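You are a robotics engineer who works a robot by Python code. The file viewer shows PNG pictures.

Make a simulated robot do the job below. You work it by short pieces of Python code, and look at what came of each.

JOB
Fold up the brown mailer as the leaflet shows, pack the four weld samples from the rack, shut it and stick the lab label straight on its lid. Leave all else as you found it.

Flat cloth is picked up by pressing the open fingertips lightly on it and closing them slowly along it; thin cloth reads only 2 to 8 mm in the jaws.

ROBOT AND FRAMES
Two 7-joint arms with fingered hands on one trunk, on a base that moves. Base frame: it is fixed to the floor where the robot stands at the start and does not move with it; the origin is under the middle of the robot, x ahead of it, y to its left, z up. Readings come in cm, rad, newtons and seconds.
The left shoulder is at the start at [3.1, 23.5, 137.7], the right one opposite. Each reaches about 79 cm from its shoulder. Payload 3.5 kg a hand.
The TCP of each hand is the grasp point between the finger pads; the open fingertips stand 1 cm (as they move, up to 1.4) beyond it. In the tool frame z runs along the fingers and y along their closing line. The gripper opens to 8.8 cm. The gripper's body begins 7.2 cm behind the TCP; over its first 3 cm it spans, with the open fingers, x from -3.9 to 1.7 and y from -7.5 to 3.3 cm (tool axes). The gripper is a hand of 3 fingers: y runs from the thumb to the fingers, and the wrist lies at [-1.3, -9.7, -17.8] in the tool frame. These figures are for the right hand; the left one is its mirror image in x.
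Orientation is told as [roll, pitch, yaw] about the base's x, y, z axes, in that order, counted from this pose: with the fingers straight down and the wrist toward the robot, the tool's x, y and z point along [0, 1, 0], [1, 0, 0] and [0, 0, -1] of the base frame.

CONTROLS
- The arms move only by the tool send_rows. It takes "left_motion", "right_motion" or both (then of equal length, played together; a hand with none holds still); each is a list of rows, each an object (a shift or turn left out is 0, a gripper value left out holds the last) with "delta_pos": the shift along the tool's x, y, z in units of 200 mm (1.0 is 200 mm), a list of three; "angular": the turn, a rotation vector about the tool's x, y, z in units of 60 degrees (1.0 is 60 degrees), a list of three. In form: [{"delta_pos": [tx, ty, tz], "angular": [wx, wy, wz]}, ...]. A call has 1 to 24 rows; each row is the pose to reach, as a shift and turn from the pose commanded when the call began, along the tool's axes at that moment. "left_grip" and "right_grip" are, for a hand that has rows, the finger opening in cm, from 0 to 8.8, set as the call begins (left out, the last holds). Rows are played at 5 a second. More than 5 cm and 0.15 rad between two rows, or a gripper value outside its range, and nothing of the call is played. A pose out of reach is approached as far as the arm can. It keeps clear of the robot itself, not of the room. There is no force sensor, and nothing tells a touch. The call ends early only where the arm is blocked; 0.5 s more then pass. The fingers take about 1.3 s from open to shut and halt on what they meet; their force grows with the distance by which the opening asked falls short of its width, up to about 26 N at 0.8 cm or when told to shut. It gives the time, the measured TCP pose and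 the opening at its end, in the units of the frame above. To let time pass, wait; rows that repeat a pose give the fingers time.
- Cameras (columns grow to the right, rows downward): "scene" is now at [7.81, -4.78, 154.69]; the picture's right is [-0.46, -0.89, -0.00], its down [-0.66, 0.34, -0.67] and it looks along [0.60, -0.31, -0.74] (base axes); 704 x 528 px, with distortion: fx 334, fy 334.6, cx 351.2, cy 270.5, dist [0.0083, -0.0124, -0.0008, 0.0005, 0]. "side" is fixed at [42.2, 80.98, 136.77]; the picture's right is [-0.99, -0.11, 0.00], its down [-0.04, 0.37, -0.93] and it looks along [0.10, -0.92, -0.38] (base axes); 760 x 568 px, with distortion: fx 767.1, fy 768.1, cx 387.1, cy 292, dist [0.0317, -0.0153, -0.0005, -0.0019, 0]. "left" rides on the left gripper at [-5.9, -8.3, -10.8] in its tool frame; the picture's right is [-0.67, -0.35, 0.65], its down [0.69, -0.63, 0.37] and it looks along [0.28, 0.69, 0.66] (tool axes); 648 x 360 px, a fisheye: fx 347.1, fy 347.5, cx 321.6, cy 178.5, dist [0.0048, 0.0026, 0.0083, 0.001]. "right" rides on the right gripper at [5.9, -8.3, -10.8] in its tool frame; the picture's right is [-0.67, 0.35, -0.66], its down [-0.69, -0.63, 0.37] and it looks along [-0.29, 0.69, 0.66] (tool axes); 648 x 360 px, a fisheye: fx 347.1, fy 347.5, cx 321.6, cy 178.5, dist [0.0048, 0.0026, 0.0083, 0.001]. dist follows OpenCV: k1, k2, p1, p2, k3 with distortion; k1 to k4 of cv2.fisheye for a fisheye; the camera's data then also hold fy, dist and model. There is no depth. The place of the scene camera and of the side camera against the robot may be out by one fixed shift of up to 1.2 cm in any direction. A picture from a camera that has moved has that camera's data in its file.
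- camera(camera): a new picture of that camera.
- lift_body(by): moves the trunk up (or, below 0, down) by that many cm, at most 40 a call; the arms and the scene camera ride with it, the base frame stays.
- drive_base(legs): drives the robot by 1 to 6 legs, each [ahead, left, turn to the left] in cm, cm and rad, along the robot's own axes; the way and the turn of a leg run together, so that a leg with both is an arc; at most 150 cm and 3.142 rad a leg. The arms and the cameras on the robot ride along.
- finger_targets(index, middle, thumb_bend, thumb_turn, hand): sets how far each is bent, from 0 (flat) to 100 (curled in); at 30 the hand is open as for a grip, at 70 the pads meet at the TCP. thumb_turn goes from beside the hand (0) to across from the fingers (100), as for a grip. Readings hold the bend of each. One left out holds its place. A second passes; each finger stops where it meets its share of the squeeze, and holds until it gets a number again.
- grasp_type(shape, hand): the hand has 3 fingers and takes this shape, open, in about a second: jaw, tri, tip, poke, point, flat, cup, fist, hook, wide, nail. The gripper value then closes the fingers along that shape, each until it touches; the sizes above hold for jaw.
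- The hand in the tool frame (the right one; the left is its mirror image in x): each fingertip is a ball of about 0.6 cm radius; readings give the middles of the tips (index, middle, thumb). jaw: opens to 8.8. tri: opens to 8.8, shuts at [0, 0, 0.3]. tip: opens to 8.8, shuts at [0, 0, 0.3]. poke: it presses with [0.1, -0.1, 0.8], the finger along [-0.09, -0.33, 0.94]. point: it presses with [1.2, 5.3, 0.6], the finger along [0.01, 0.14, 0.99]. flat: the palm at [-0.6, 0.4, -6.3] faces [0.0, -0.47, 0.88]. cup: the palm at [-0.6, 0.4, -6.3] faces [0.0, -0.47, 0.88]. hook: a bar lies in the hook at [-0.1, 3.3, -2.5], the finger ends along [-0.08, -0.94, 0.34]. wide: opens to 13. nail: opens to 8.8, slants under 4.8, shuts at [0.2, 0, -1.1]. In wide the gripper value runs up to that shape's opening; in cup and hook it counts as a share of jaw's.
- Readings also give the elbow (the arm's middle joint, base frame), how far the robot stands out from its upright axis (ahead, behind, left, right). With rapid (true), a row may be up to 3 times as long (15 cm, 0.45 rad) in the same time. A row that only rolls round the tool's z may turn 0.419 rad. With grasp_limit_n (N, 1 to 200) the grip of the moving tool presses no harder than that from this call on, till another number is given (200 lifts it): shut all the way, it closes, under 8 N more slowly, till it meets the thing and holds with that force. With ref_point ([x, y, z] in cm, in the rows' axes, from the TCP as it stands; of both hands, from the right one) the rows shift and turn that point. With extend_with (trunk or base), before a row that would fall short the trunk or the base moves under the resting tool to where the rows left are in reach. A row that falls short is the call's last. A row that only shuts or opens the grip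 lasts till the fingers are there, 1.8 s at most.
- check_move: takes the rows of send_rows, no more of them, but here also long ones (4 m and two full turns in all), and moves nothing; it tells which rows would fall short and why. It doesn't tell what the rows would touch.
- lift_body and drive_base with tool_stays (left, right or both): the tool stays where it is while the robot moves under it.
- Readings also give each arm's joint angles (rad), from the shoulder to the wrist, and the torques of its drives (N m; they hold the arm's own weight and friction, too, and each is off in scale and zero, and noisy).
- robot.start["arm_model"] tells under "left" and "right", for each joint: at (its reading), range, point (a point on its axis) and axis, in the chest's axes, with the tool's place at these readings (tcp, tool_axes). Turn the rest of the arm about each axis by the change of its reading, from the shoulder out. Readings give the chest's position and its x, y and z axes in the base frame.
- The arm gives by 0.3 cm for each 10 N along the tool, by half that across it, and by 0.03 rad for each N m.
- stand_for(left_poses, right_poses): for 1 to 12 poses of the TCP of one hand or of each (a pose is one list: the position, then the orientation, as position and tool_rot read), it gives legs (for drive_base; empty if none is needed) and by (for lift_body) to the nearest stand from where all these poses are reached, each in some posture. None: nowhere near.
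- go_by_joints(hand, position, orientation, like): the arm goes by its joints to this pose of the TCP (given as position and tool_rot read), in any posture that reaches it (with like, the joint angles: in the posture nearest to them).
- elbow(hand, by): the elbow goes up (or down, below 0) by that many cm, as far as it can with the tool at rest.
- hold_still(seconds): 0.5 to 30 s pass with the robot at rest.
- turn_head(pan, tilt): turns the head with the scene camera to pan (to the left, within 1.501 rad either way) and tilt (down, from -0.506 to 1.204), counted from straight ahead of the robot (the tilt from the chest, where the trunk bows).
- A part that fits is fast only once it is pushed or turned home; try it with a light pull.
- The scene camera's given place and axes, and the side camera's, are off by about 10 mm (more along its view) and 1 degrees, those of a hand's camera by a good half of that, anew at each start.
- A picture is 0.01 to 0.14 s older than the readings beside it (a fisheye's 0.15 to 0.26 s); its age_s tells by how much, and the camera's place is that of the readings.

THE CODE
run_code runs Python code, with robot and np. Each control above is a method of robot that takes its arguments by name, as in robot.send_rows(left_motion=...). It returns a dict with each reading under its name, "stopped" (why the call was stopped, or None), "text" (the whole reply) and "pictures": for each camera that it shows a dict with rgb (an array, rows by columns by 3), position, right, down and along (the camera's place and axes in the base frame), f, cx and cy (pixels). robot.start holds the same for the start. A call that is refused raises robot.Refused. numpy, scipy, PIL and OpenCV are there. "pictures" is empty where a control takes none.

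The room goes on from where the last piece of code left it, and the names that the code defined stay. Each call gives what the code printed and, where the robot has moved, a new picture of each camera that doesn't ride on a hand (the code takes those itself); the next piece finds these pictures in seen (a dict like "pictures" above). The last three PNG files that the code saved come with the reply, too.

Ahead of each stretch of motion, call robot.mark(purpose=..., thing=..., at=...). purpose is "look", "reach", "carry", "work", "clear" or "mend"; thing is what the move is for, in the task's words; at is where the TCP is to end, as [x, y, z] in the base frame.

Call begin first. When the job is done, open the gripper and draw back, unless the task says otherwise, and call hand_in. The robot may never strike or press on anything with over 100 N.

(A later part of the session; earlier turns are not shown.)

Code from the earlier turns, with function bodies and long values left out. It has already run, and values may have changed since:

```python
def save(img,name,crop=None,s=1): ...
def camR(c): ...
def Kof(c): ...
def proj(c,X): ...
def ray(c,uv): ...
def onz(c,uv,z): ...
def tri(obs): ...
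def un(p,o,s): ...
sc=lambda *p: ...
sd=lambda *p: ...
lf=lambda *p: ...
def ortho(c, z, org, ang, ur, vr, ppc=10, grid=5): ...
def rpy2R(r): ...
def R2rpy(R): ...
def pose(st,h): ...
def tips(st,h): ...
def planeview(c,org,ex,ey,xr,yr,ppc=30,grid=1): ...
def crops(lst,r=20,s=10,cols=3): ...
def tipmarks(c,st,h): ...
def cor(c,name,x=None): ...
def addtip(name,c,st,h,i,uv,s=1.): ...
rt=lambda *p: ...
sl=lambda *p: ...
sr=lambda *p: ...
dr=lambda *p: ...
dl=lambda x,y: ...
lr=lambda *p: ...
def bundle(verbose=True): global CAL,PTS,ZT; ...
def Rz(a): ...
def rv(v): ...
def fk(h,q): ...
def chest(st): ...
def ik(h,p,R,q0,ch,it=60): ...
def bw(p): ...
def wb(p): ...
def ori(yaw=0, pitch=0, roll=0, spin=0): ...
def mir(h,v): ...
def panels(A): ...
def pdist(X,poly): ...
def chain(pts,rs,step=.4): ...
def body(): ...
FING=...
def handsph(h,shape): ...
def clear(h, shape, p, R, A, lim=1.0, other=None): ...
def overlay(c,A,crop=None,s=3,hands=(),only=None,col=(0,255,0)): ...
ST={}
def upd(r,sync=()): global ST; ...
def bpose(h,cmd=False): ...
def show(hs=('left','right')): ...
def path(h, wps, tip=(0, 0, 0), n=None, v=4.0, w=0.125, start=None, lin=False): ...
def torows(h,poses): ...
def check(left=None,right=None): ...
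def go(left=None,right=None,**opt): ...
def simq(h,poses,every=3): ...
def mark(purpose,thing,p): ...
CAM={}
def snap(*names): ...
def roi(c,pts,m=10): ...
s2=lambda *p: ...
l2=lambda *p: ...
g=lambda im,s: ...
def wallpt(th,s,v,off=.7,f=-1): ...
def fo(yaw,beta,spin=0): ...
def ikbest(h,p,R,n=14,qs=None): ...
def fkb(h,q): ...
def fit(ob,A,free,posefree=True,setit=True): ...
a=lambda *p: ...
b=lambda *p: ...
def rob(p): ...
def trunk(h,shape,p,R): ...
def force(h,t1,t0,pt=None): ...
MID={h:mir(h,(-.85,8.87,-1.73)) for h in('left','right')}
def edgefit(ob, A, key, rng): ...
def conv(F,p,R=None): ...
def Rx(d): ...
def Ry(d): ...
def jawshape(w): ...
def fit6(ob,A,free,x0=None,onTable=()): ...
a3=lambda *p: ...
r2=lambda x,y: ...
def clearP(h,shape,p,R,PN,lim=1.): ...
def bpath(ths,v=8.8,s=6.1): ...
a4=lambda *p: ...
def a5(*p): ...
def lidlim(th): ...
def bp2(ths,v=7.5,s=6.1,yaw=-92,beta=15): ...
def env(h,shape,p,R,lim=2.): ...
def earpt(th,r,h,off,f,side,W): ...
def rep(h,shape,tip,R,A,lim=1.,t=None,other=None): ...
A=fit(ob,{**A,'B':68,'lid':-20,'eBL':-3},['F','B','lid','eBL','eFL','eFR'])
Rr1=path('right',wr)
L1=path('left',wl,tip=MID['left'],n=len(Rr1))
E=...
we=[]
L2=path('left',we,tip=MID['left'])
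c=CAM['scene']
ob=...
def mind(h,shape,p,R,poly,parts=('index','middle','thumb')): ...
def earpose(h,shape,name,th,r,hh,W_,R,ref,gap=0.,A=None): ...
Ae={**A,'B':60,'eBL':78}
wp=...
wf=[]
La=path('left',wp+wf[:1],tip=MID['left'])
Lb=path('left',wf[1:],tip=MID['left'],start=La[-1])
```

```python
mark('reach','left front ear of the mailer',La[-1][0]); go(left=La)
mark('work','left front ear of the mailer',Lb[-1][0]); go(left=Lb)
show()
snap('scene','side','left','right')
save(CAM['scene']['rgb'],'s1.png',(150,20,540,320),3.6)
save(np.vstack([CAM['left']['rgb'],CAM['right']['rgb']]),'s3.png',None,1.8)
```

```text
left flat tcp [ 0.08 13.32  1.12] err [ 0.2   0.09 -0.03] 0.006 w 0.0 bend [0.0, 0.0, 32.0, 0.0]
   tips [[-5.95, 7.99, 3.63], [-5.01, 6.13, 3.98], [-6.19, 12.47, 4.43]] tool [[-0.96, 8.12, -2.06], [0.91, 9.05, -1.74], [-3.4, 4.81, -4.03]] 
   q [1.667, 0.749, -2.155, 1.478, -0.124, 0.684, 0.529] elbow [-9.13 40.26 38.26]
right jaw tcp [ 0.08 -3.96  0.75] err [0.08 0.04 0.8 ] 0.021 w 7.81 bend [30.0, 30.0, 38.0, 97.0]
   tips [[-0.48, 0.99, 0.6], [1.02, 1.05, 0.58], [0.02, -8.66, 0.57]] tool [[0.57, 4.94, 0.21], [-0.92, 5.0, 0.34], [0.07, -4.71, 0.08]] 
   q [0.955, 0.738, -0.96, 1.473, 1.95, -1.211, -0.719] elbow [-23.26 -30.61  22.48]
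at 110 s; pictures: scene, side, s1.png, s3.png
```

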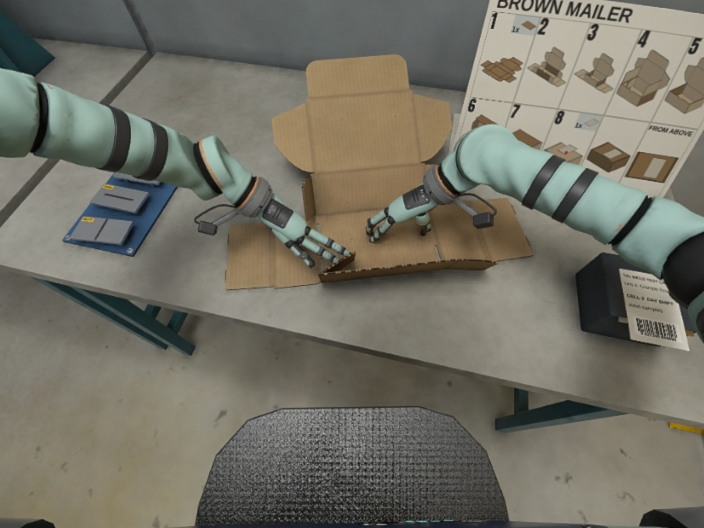

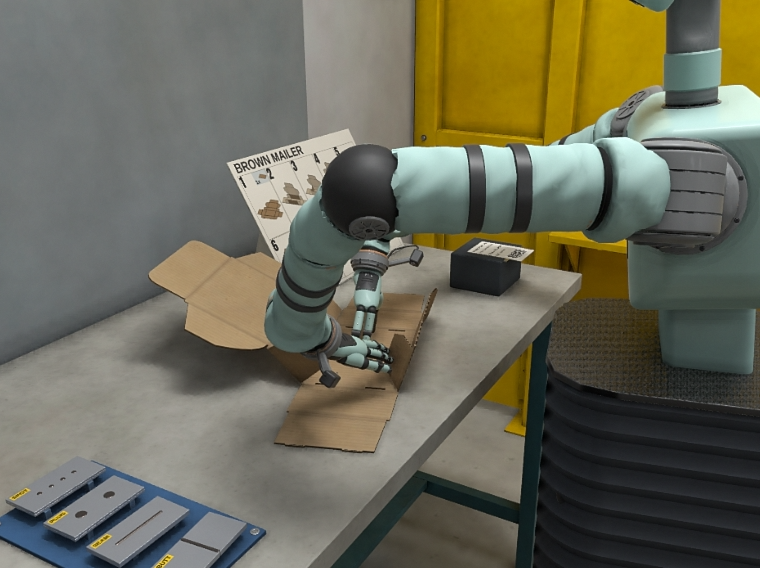

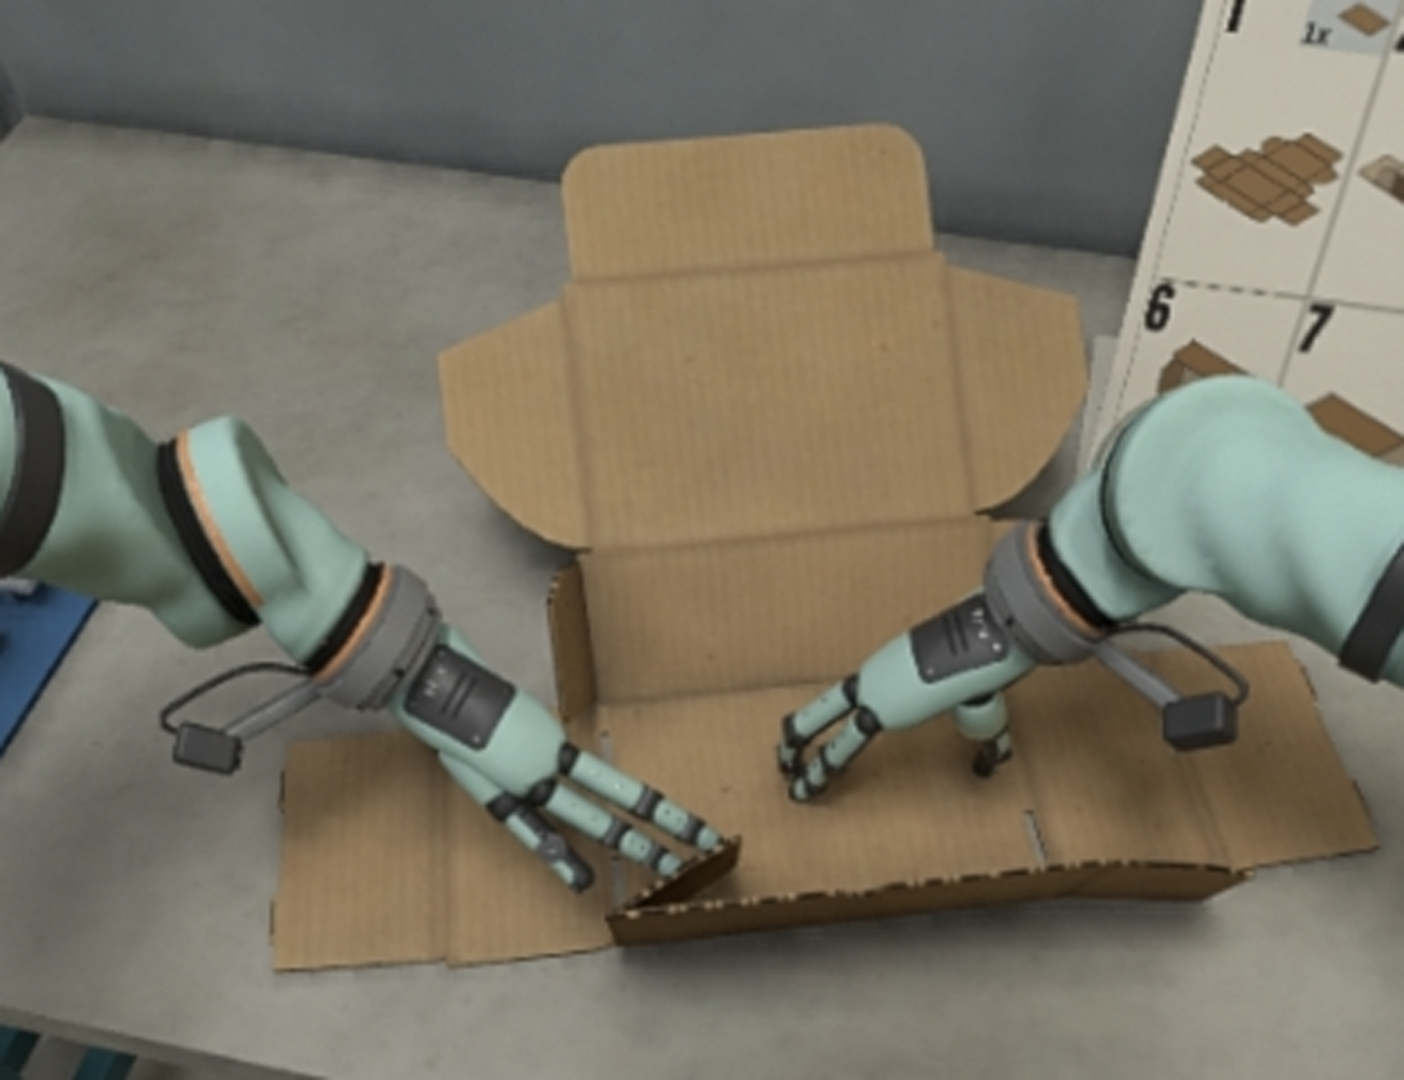

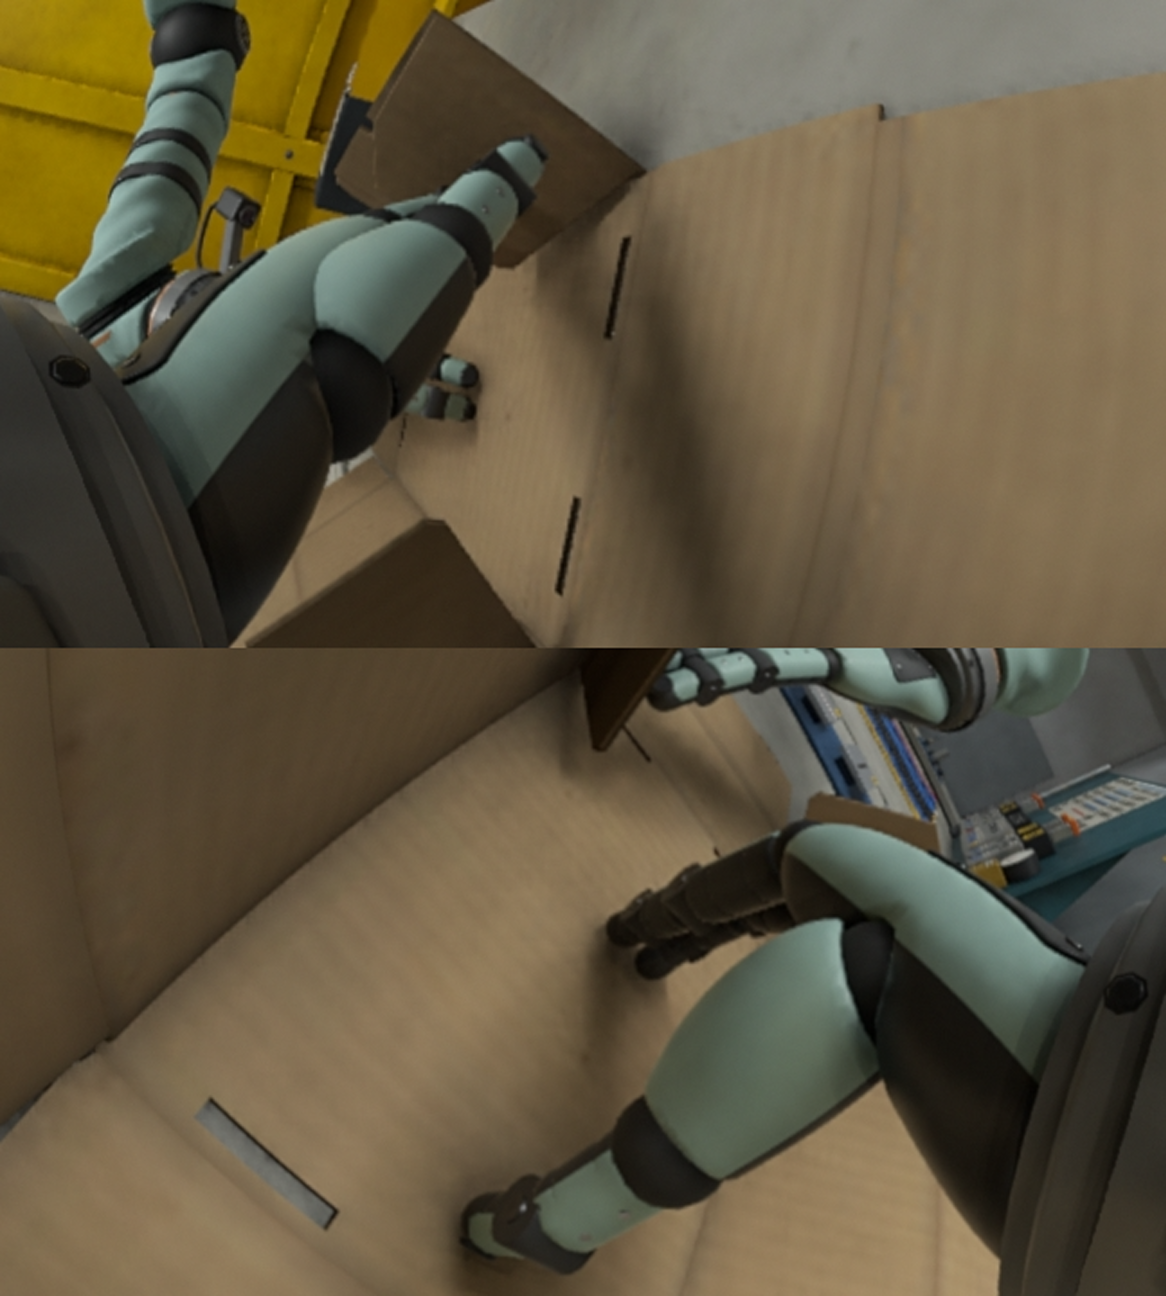

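```python
c=CAM['scene']; l=CAM['left']; r=CAM['right']
ob=[(c,'iL',3,a5(275,968)),(c,'iR',3,a5(1379,848)),(c,'iR',2,a5(1284,642)),(c,'F',2,a5(609,914)),(c,'lid',1,a5(591,548)),(c,'lid',2,a5(566,283)),(c,'lid',3,a5(944,251)),
(c,'eBL',1,a5(561,722)),(l,'eBL',1,l2(443,521)),(c,'eFL',2,a5(741,837)),(l,'eFL',1,l2(512,268)),(r,'eFL',1,r2(600,750)),(l,'base',1,l2(648,172)),(l,'F',2,l2(437,12)),(c,'eFR',2,a5(1253,872)),(r,'base',0,r2(108,1043))]
A=fit(ob,{**A,'B':47,'eBL':80,'eFL':150,'F':70},['B','lid','eBL','F','eFL','eFR'])
save(overlay(c,A,(150,20,540,320),3.6),'s1.png')
save(np.vstack([overlay(l,A,None,1.8,only=['eFL','eBL','F','base','oL']),overlay(r,A,None,1.8,only=['eFL','eBL','F','base','oL'])]),'s3.png')
print(FING['jaw']); print(FING['flat']); 
for k,v in handsph('right','jaw').items(): print(k,len(v),v[[0,-1]].round(1).tolist())
```

```text
shift [-0.16  0.21  0.  ] turn -0.36 {'B': 47.8, 'lid': -19.3, 'eBL': 78.2, 'F': 71.9, 'eFL': 153.1, 'eFR': -5.7} res [1.6 2.6 1.9 2.2 2.2 1.8 0.2 1.  0.2 1.7 1.7 1.4 4.9 0.7 0.9 8.2]
{'index': [(1.1, 2.3, -6.6), (0.8, 3.7, -3.3), (0.6, 4.6, -1), (0.5, 4.93, 0.2)], 'middle': [(-1.4, 2.8, -6.7), (-1.1, 5.5, -3.4), (-0.95, 5.6, -0.9), (-0.87, 4.97, 0.3)], 'thumb': [(0.6, -2.2, -7.5), (0.3, -3.6, -4.5), (0.1, -4.4, -1.8), (0, -5, 0.12)]}
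{'index': [(1.1, 2.5, -6.4), (1.05, 5.4, -4.1), (1.0, 7.0, -2.85), (1.0, 8.05, -2.03)], 'middle': [(-1.4, 2.8, -6.5), (-1.2, 6.1, -3.9), (-1.1, 7.8, -2.5), (-0.85, 8.87, -1.73)], 'thumb': [(0.9, -2.2, -7.5), (2.6, 0.5, -6), (3.2, 2.9, -4.9), (3.5, 4.8, -4.1)]}
flange 14 [[-1.3, -3.4, -13.3, 1.3], [-1.3, -3.4, -13.3, 1.3]]
wrist 5 [[-1.3, -9.7, -17.8, 5.5], [-1.3, -6.8, -14.0, 3.2]]
palm 51 [[-1.3, -3.6, -9.7, 1.2], [0.9, 2.2, -6.9, 1.0]]
cam 18 [[6.3, -9.2, -11.7, 2.3], [6.3, -9.2, -12.5, 1.0]]
index 26 [[1.1, 2.3, -6.6, 0.8], [0.5, 4.9, 0.2, 0.6]]
middle 29 [[-1.4, 2.8, -6.7, 0.8], [-0.9, 5.0, 0.3, 0.6]]
thumb 29 [[0.6, -2.2, -7.5, 1.4], [0.0, -5.0, 0.1, 0.6]]
at 110 s; pictures: s1.png, s3.png
```

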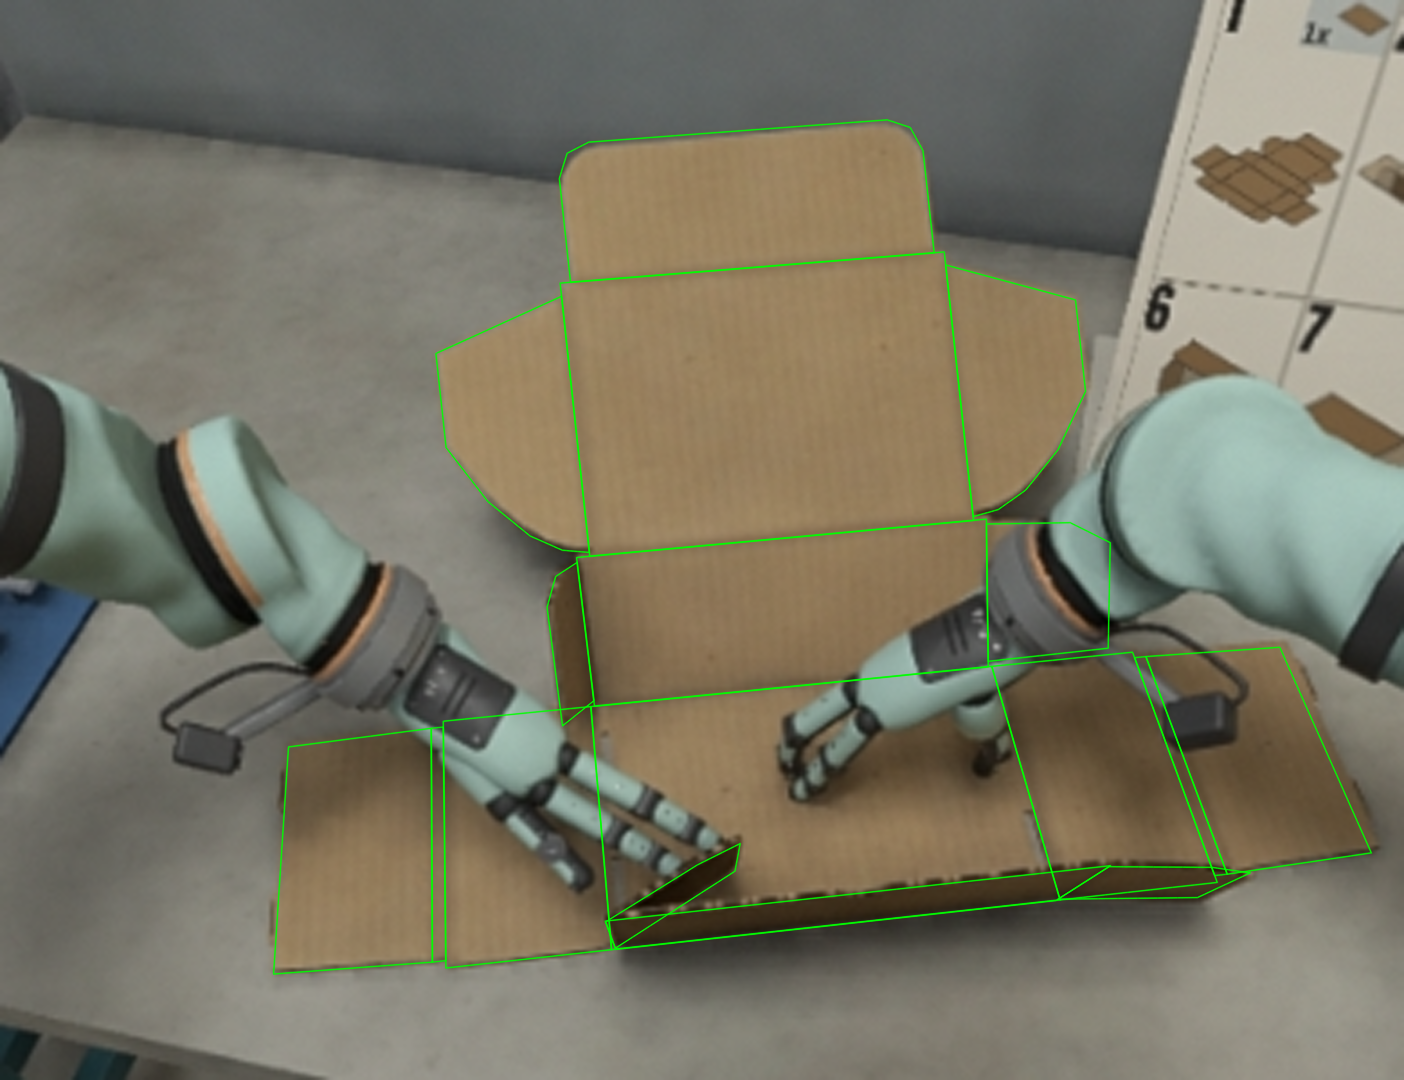

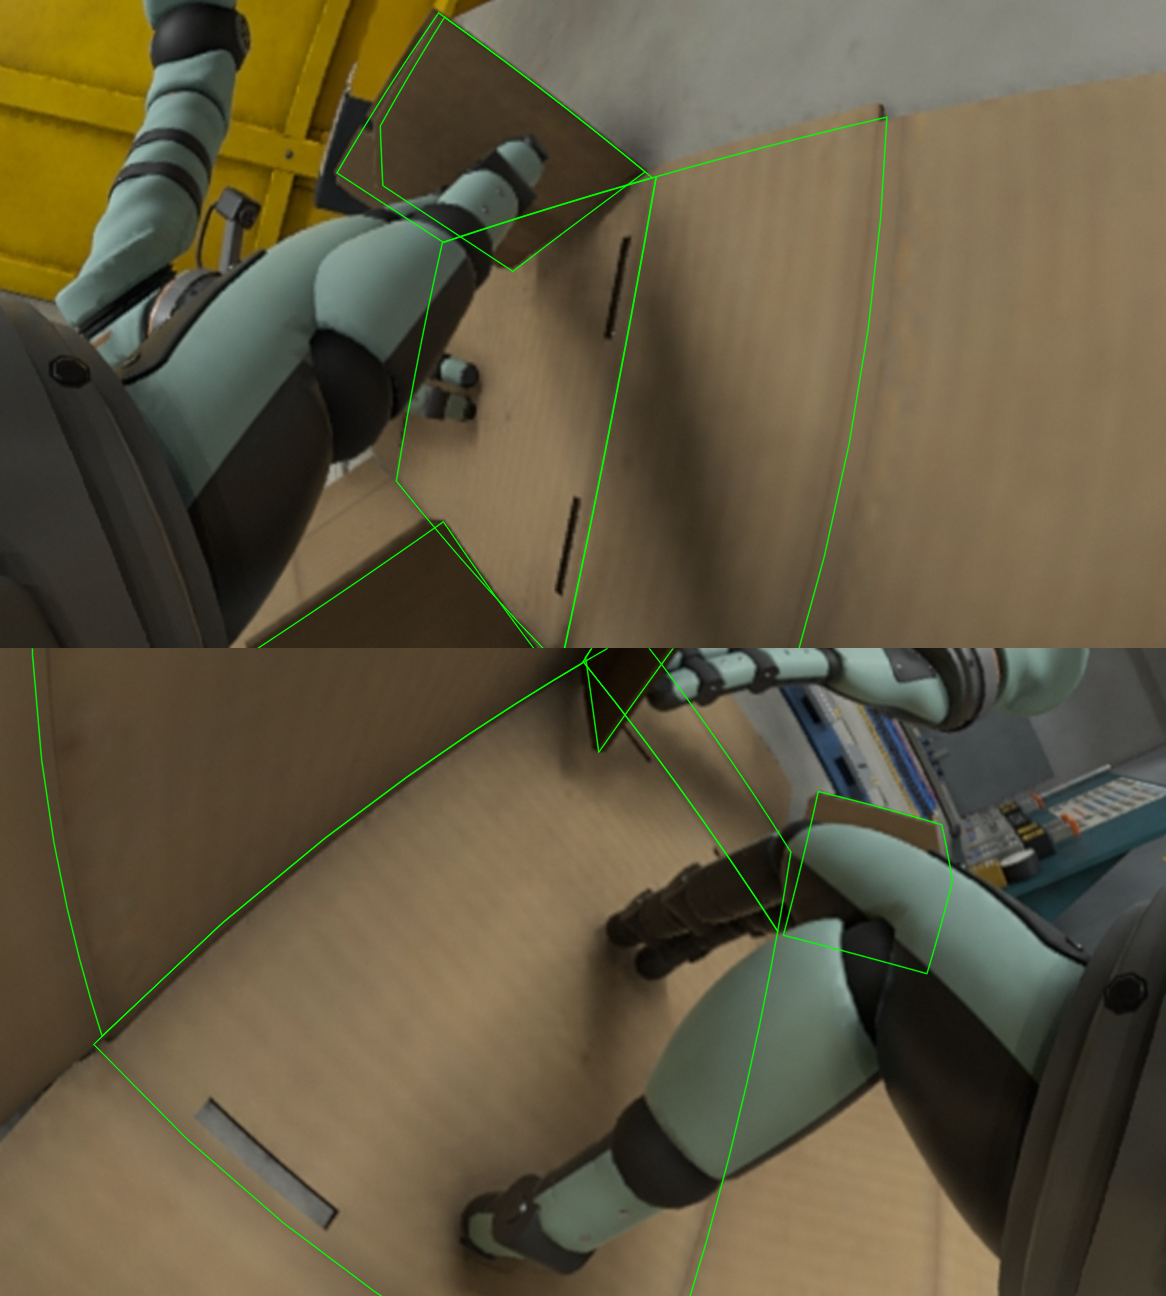

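```python
A.update(eFL=80,F=74)
wp=[(np.array([-3.3,9.3,4.6]),fo(-107,31,17),2.2),(np.array([-2.6,12.3,6.8]),fo(-102,33,12),2.5),(np.array([-1.2,13.2,10.5]),fo(-97,35,6),3.)]
Rs=ori(-90,0,0); ps=np.array([7.2,11.4,11.5])
wp.append((ps+Rs@MID['left'],Rs,3.5))
L=path('left',wp,tip=MID['left']); print(len(L)); simq('left',L,3)
pr,Rr=bpose('right')
for p,R in L[3:]: print(p.round(1),clear('left','flat',p,R,A,1.)+env('left','flat',p,R))
mark('reach','left back ear of the mailer',ps)
go(left=L)
upd(robot.grasp_type(shape='wide',hand='left'))
show()
snap('scene','side','left','right')
save(overlay(CAM['scene'],A,(150,20,540,320),3.6),'s1.png')
save(np.vstack([CAM['left']['rgb'],CAM['right']['rgb']]),'s3.png',None,1.8)
```

```text
10
left 0 [ 1.68  0.8  -2.18  1.52 -0.09  0.64  0.58] e0.0 elb [-9. 41. 39.] wr [ 3. 27. 18.]
left 3 [ 1.83  0.97 -2.32  1.71 -0.02  0.55  0.77] e0.0 elb [-11.  45.  44.] wr [ 2. 32. 22.]
left 6 [ 2.03  0.93 -2.44  1.71  0.05  0.59  1.02] e0.0 elb [-12.  43.  49.] wr [ 3. 31. 27.]
left 9 [ 2.05  0.6  -2.43  1.36  0.13  0.69  1.27] e0.0 elb [-10.  33.  48.] wr [ 8. 21. 29.]
[-0.3 21.   4.9] ['middle-eFL -0.4']
[-0.3 21.9  7.8] []
[ 0.4 21.7  9. ] []
[ 1.5 20.6 10. ] []
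[ 3.1 18.4 10.7] []
[ 5.  15.4 11.2] []
[ 7.2 11.4 11.5] []
left wide tcp [ 7.28 11.59 11.59] err [0.08 0.19 0.09] 0.005 w 10.76 bend [12.0, 15.0, 2.0, 76.0]
   tips [[6.72, 4.51, 12.93], [8.13, 4.5, 12.54], [6.18, 17.74, 12.17]] tool [[-0.53, 7.08, -1.34], [0.88, 7.09, -0.95], [-1.12, -6.15, -0.58]] 
   q [1.995, 0.661, -2.327, 1.368, -0.054, 0.679, 1.389] elbow [-9.72 34.89 46.98]
right jaw tcp [ 0.27 -4.15  0.75] err [0.09 0.07 0.8 ] 0.023 w 7.81 bend [30.0, 30.0, 38.0, 97.0]
   tips [[-0.31, 0.79, 0.61], [1.18, 0.86, 0.59], [0.16, -8.93, 0.58]] tool [[0.57, 4.94, 0.21], [-0.92, 5.0, 0.34], [0.14, -4.79, 0.05]] 
   q [0.953, 0.737, -0.96, 1.471, 1.948, -1.21, -0.719] elbow [-22.84 -30.83  22.32]
at 114 s; pictures: scene, side, s1.png, s3.png
```

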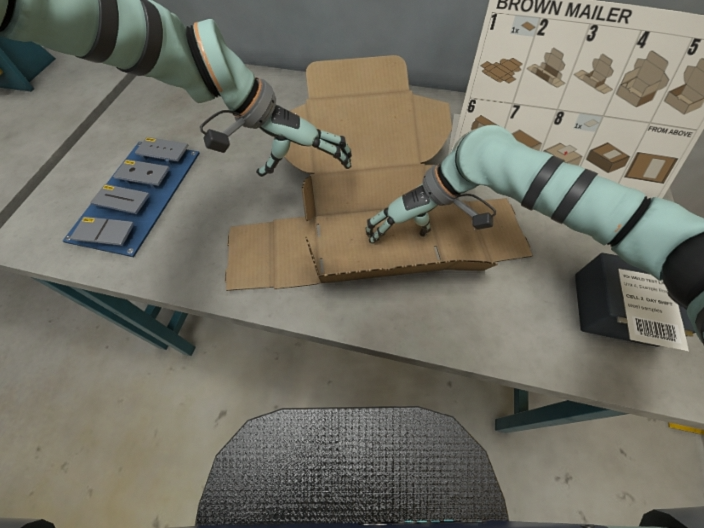

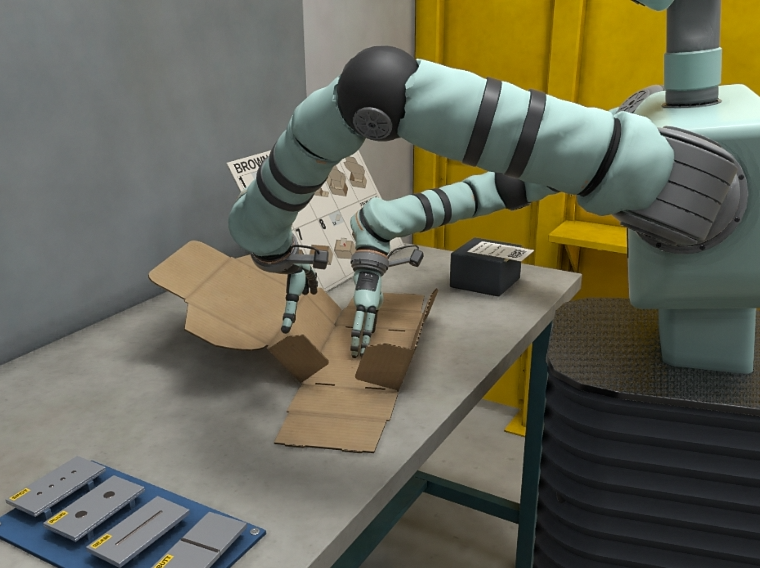

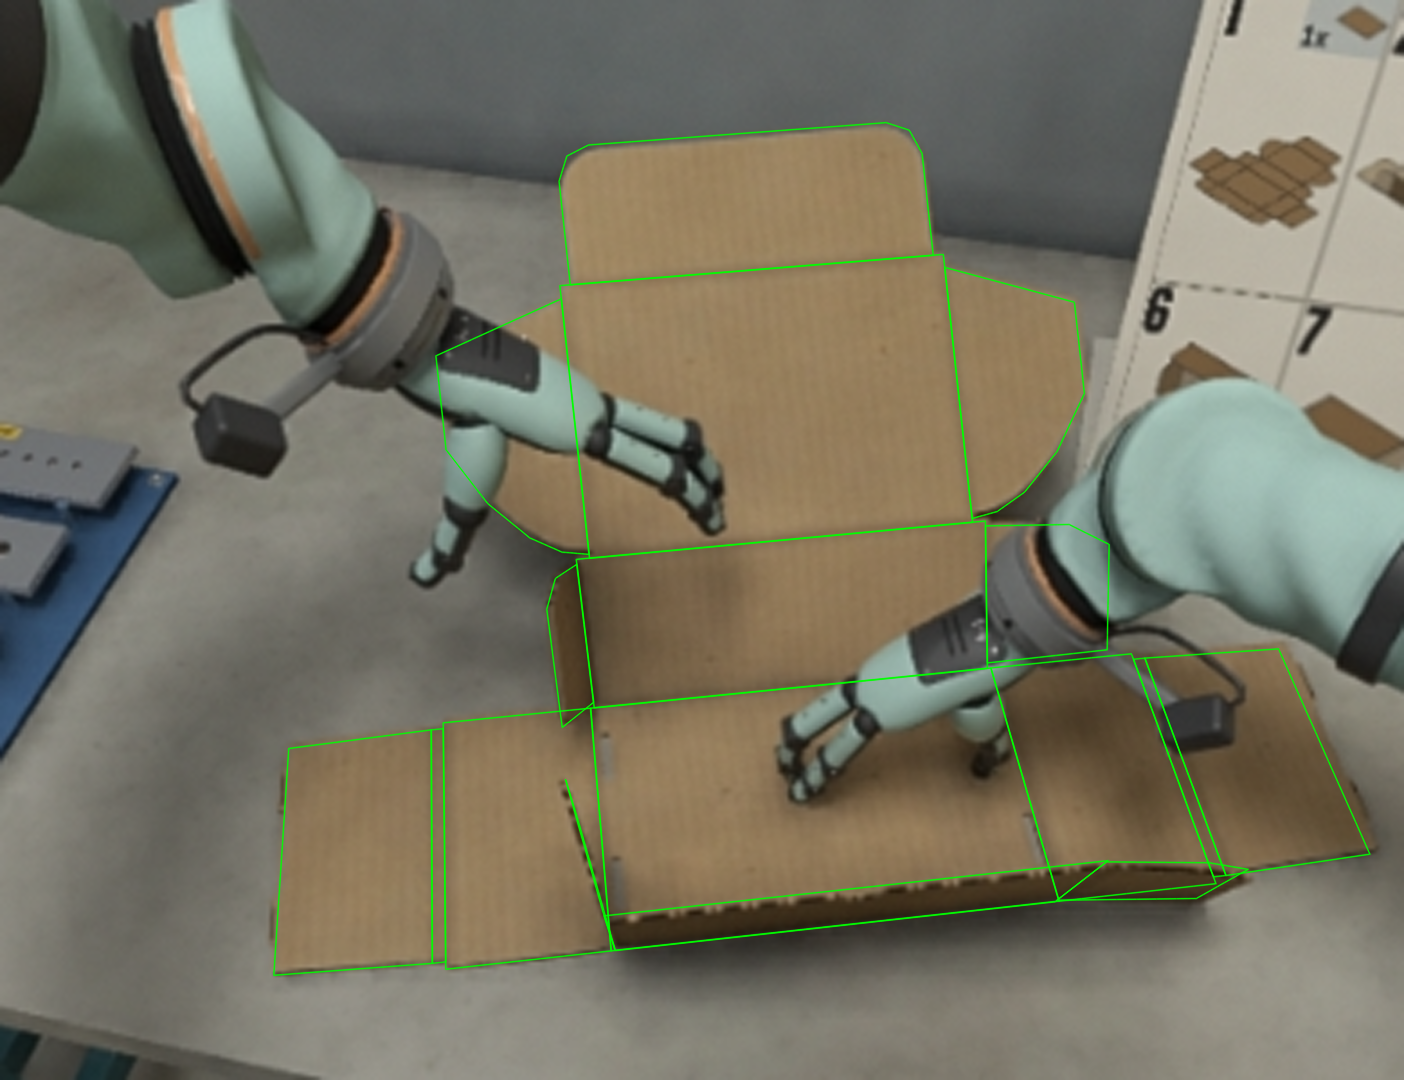

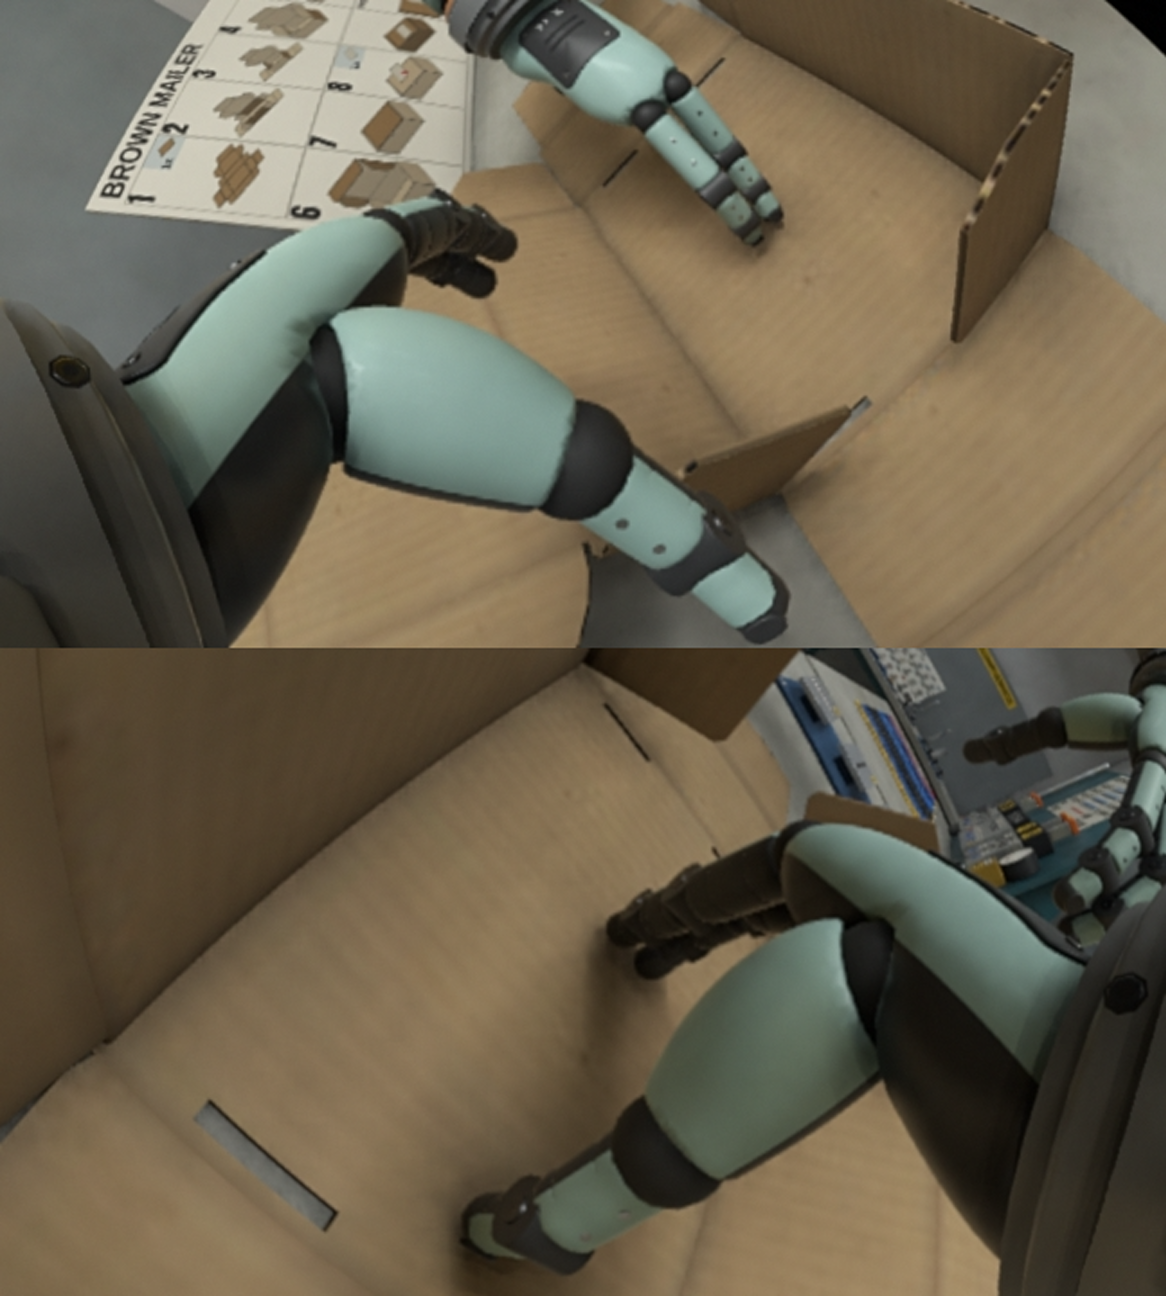

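```python
c=CAM['scene']; l=CAM['left']; r=CAM['right']
p,R=bpose('left')
def intool(c,uv,x=0):
    o=wb(np.array(c['position'])); d=wb(np.array(c['position'])+ray(c,uv)[1] if isinstance(ray(c,uv),tuple) else np.array(c['position'])+np.ravel(ray(c,uv)))-o
    o=(o-p)@R; d=d@R; t=(x-o[0])/d[0]; return o+t*d
for x in (-1.5,-.5,.5,1.5): print(x,intool(c,a5(503,432),x).round(2),intool(c,a5(545,450),x).round(2),intool(r,r2(1137,745),x).round(2),intool(r,r2(1133,790),x).round(2))
save(c['rgb'],'s1.png',(240,90,370,190),10)
save(r['rgb'],'s3.png',(520,0,648,190),6)
ob=[(c,'iL',3,a5(275,968)),(c,'iR',3,a5(1379,848)),(c,'iR',2,a5(1284,642)),(c,'F',2,a5(609,918)),(c,'lid',1,a5(591,548)),(c,'lid',2,a5(566,283)),(c,'lid',3,a5(944,251)),
(l,'eBL',1,l2(852,405)),(l,'eFL',1,l2(957,342)),(l,'eFL',2,l2(963,231)),(l,'F',2,l2(1072,52)),(l,'base',1,l2(1052,231)),(l,'base',2,l2(779,492)),(l,'base',3,l2(580,205)),(c,'eFR',2,a5(1253,876)),(r,'base',0,r2(108,1043))]
A=fit(ob,A,['B','lid','eBL','F','eFL','eFR'])
print(panels(A)['eBL'].round(2))
```

```text
-1.5 [-1.5  -1.13 -8.16] [-1.5   0.4  -7.12] [-1.5   1.19 -6.37] [-1.5   4.15 -4.82]
-0.5 [-0.5  -1.23 -7.34] [-0.5   0.33 -6.28] [-0.5  -0.81 -6.98] [-0.5   2.4  -5.31]
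0.5 [ 0.5  -1.34 -6.53] [ 0.5   0.26 -5.44] [ 0.5 -2.8 -7.6] [ 0.5   0.66 -5.8 ]
1.5 [ 1.5  -1.45 -5.71] [ 1.5   0.19 -4.59] [ 1.5  -4.79 -8.22] [ 1.5  -1.08 -6.29]
shift [-0.11 -0.04  0.  ] turn 0.03 {'B': 47.2, 'lid': -17.2, 'eBL': 78.4, 'F': 71.4, 'eFL': 78.4, 'eFR': -5.5} res [ 2.5  3.   2.5  2.4  3.1  1.8  0.3  0.   3.4  0.4  0.5  1.2  2.   1.8  0.8 12.2]
[[ 7.7  11.    0.12]
 [ 2.67 12.41  4.78]
 [ 6.55 12.41  8.96]
 [ 9.05 11.95  8.35]
 [12.66 11.    5.48]]
at 114 s; pictures: s1.png, s3.png
```

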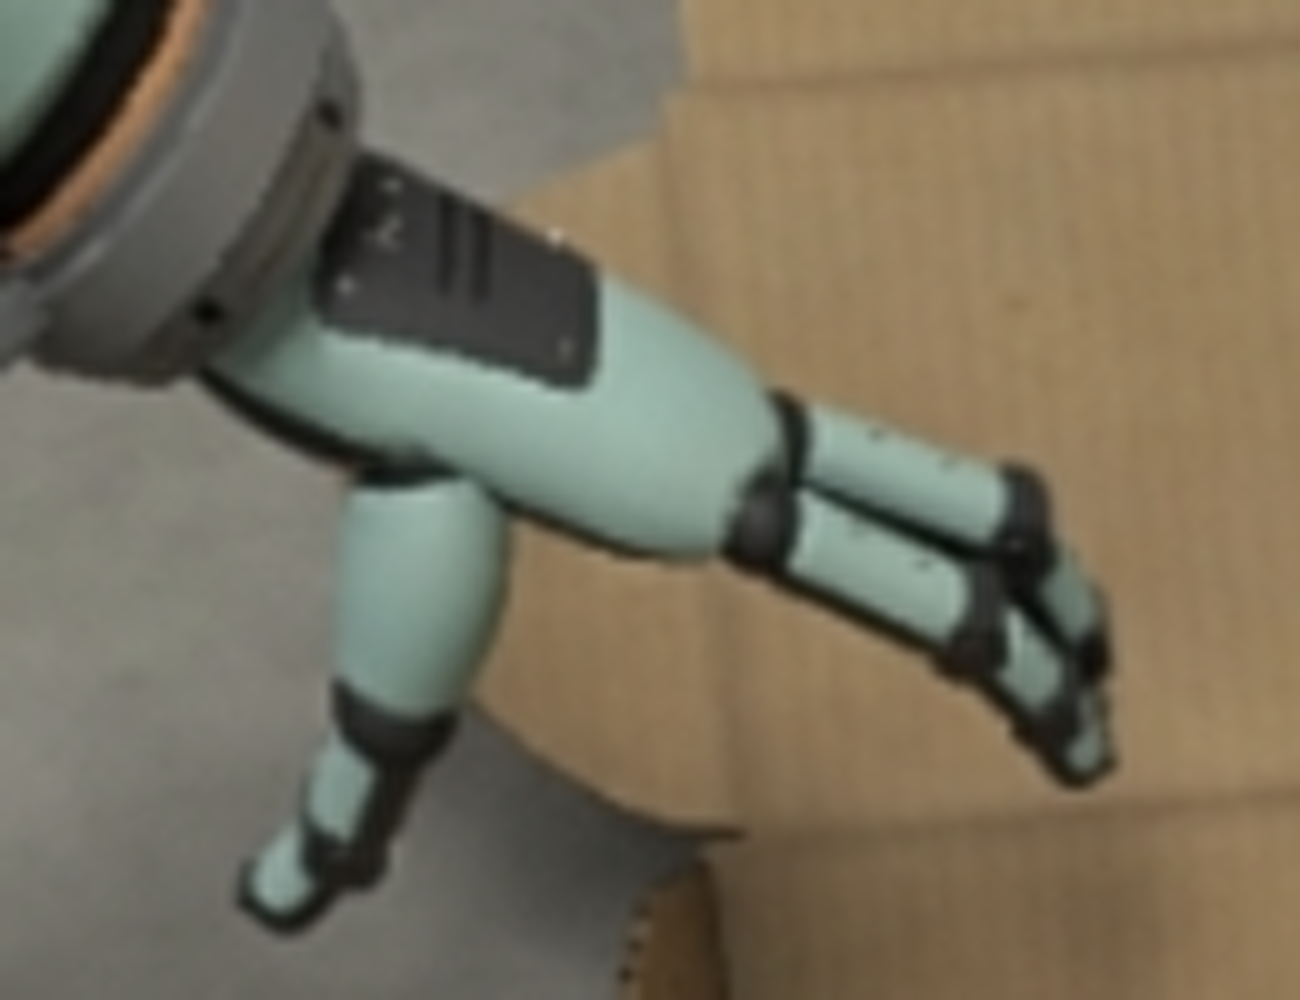

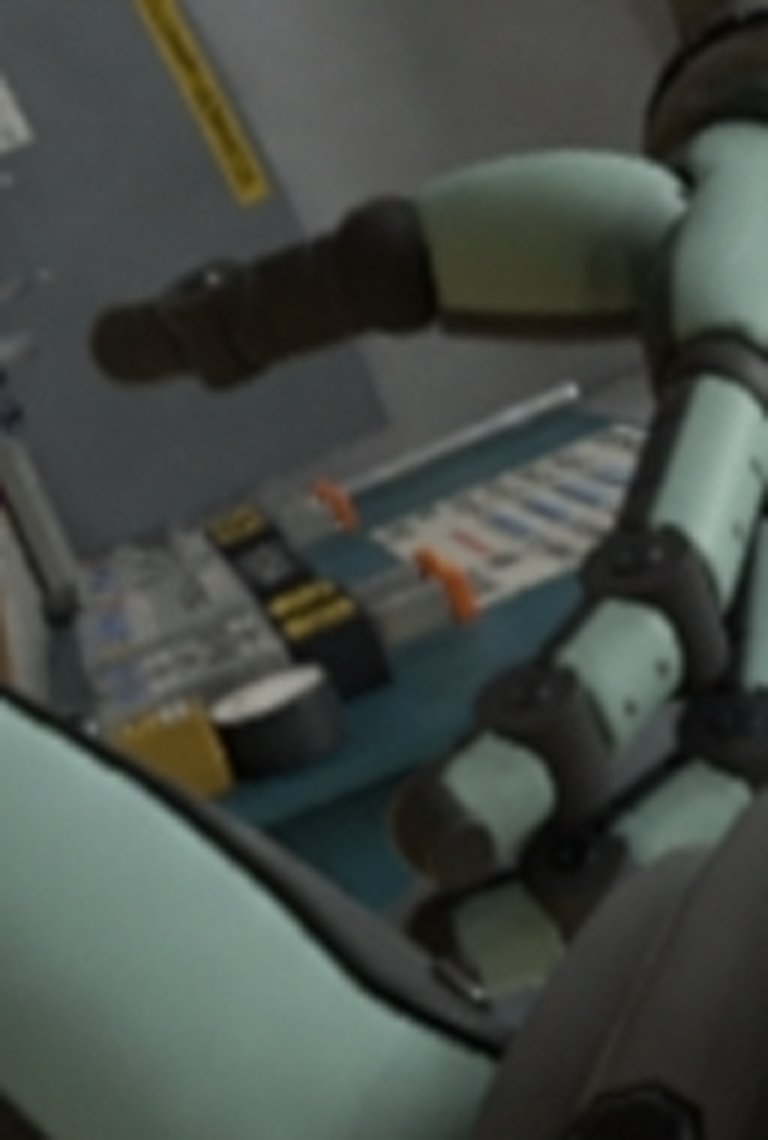

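```python
FING['wide']={'index':[(1.1,2.4,-6.5),(.9,4.9,-3.9),(.65,6.4,-2.3),(.53,7.08,-1.3)],'middle':[(-1.4,2.8,-6.6),(-1.15,6.0,-3.9),(-1.,7.0,-2.1),(-.88,7.09,-.95)],'thumb':[(.6,-2.2,-7.5),(.4,-4.2,-4.8),(.2,-5.7,-2.6),(0,-6.9,-1.1)]}
Rs=ori(-90,0,0)
La=path('left',[(np.array([7.7,11.3,5.]),Rs,3.),(np.array([7.9,11.3,2.2]),Rs,1.5)])
Lb=path('left',[(np.array([7.7,11.3,1.7]),Rs,.6),(np.array([6.3,11.25,1.4]),Rs,.9),(np.array([5.1,11.15,1.1]),Rs,.9),(np.array([4.,11.05,.9]),Rs,.9),(np.array([2.8,11.,.45]),Rs,.8),(np.array([2.1,11.,.15]),Rs,.6)],start=La[-1])
print(len(La),len(Lb)); simq('left',La+Lb,4)
print(clear('left','wide',*La[-1],A,.8)); print(clear('left','wide',*Lb[-1],{**A,'B':87},1.2))
mark('reach','left back ear of the mailer',La[-1][0]); go(left=La)
T0={h:list(ST[h+'_joint torques']) for h in ('left','right')}
mark('work','back wall of the mailer, by its left ear',Lb[-1][0]); go(left=Lb)
show(); print(force('left',ST['left_joint torques'],T0['left']))
snap('scene','side','left','right')
save(CAM['scene']['rgb'],'s1.png',(150,20,540,320),3.6)
save(np.vstack([CAM['left']['rgb'],CAM['right']['rgb']]),'s3.png',None,1.8)
```

```text
5 8
left 0 [ 1.92  0.62 -2.31  1.32 -0.04  0.64  1.37] e0.0 elb [-9. 35. 45.] wr [ 9. 21. 26.]
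left 4 [ 1.76  0.55 -2.28  1.18 -0.04  0.63  1.31] e0.0 elb [-8. 34. 39.] wr [ 9. 21. 20.]
left 8 [ 1.76  0.58 -2.26  1.33 -0.01  0.49  1.33] e0.0 elb [-8. 35. 40.] wr [ 6. 21. 19.]
left 12 [ 1.75  0.61 -2.25  1.46  0.01  0.36  1.34] e0.0 elb [-8. 36. 40.] wr [ 3. 21. 18.]
['palm-eBL 0.4', 'middle-B 0.6', 'thumb-eBL -0.0']
['palm-eBL -0.1', 'index-base 0.9', 'index-table 1.0', 'middle-base 0.5', 'middle-table 0.7', 'thumb-eBL -0.1', 'thumb-oL 0.7', 'thumb-table 0.8']
left wide tcp [ 2.16 11.2   0.27] err [0.06 0.2  0.12] 0.006 w 12.91 bend [13.0, 15.0, 0.0, 100.0]
   tips [[1.61, 4.11, 1.51], [3.11, 4.11, 1.38], [2.05, 18.31, 1.61]] tool [[-0.52, 7.09, -1.24], [0.98, 7.08, -1.11], [-0.13, -7.11, -1.34]] 
   q [1.752, 0.62, -2.25, 1.456, -0.002, 0.37, 1.344] elbow [-8.53 35.78 39.56]
right jaw tcp [ 0.42 -4.14  0.74] err [0.13 0.04 0.79] 0.017 w 7.79 bend [30.0, 30.0, 38.0, 97.0]
   tips [[-0.16, 0.8, 0.57], [1.34, 0.87, 0.55], [0.45, -8.82, 0.68]] tool [[0.57, 4.94, 0.21], [-0.92, 5.0, 0.34], [0.0, -4.68, -0.01]] 
   q [0.955, 0.735, -0.962, 1.471, 1.946, -1.21, -0.716] elbow [-22.74 -30.78  22.32]
[0.43 1.76 2.61]
at 118 s; pictures: scene, side, s1.png, s3.png
```

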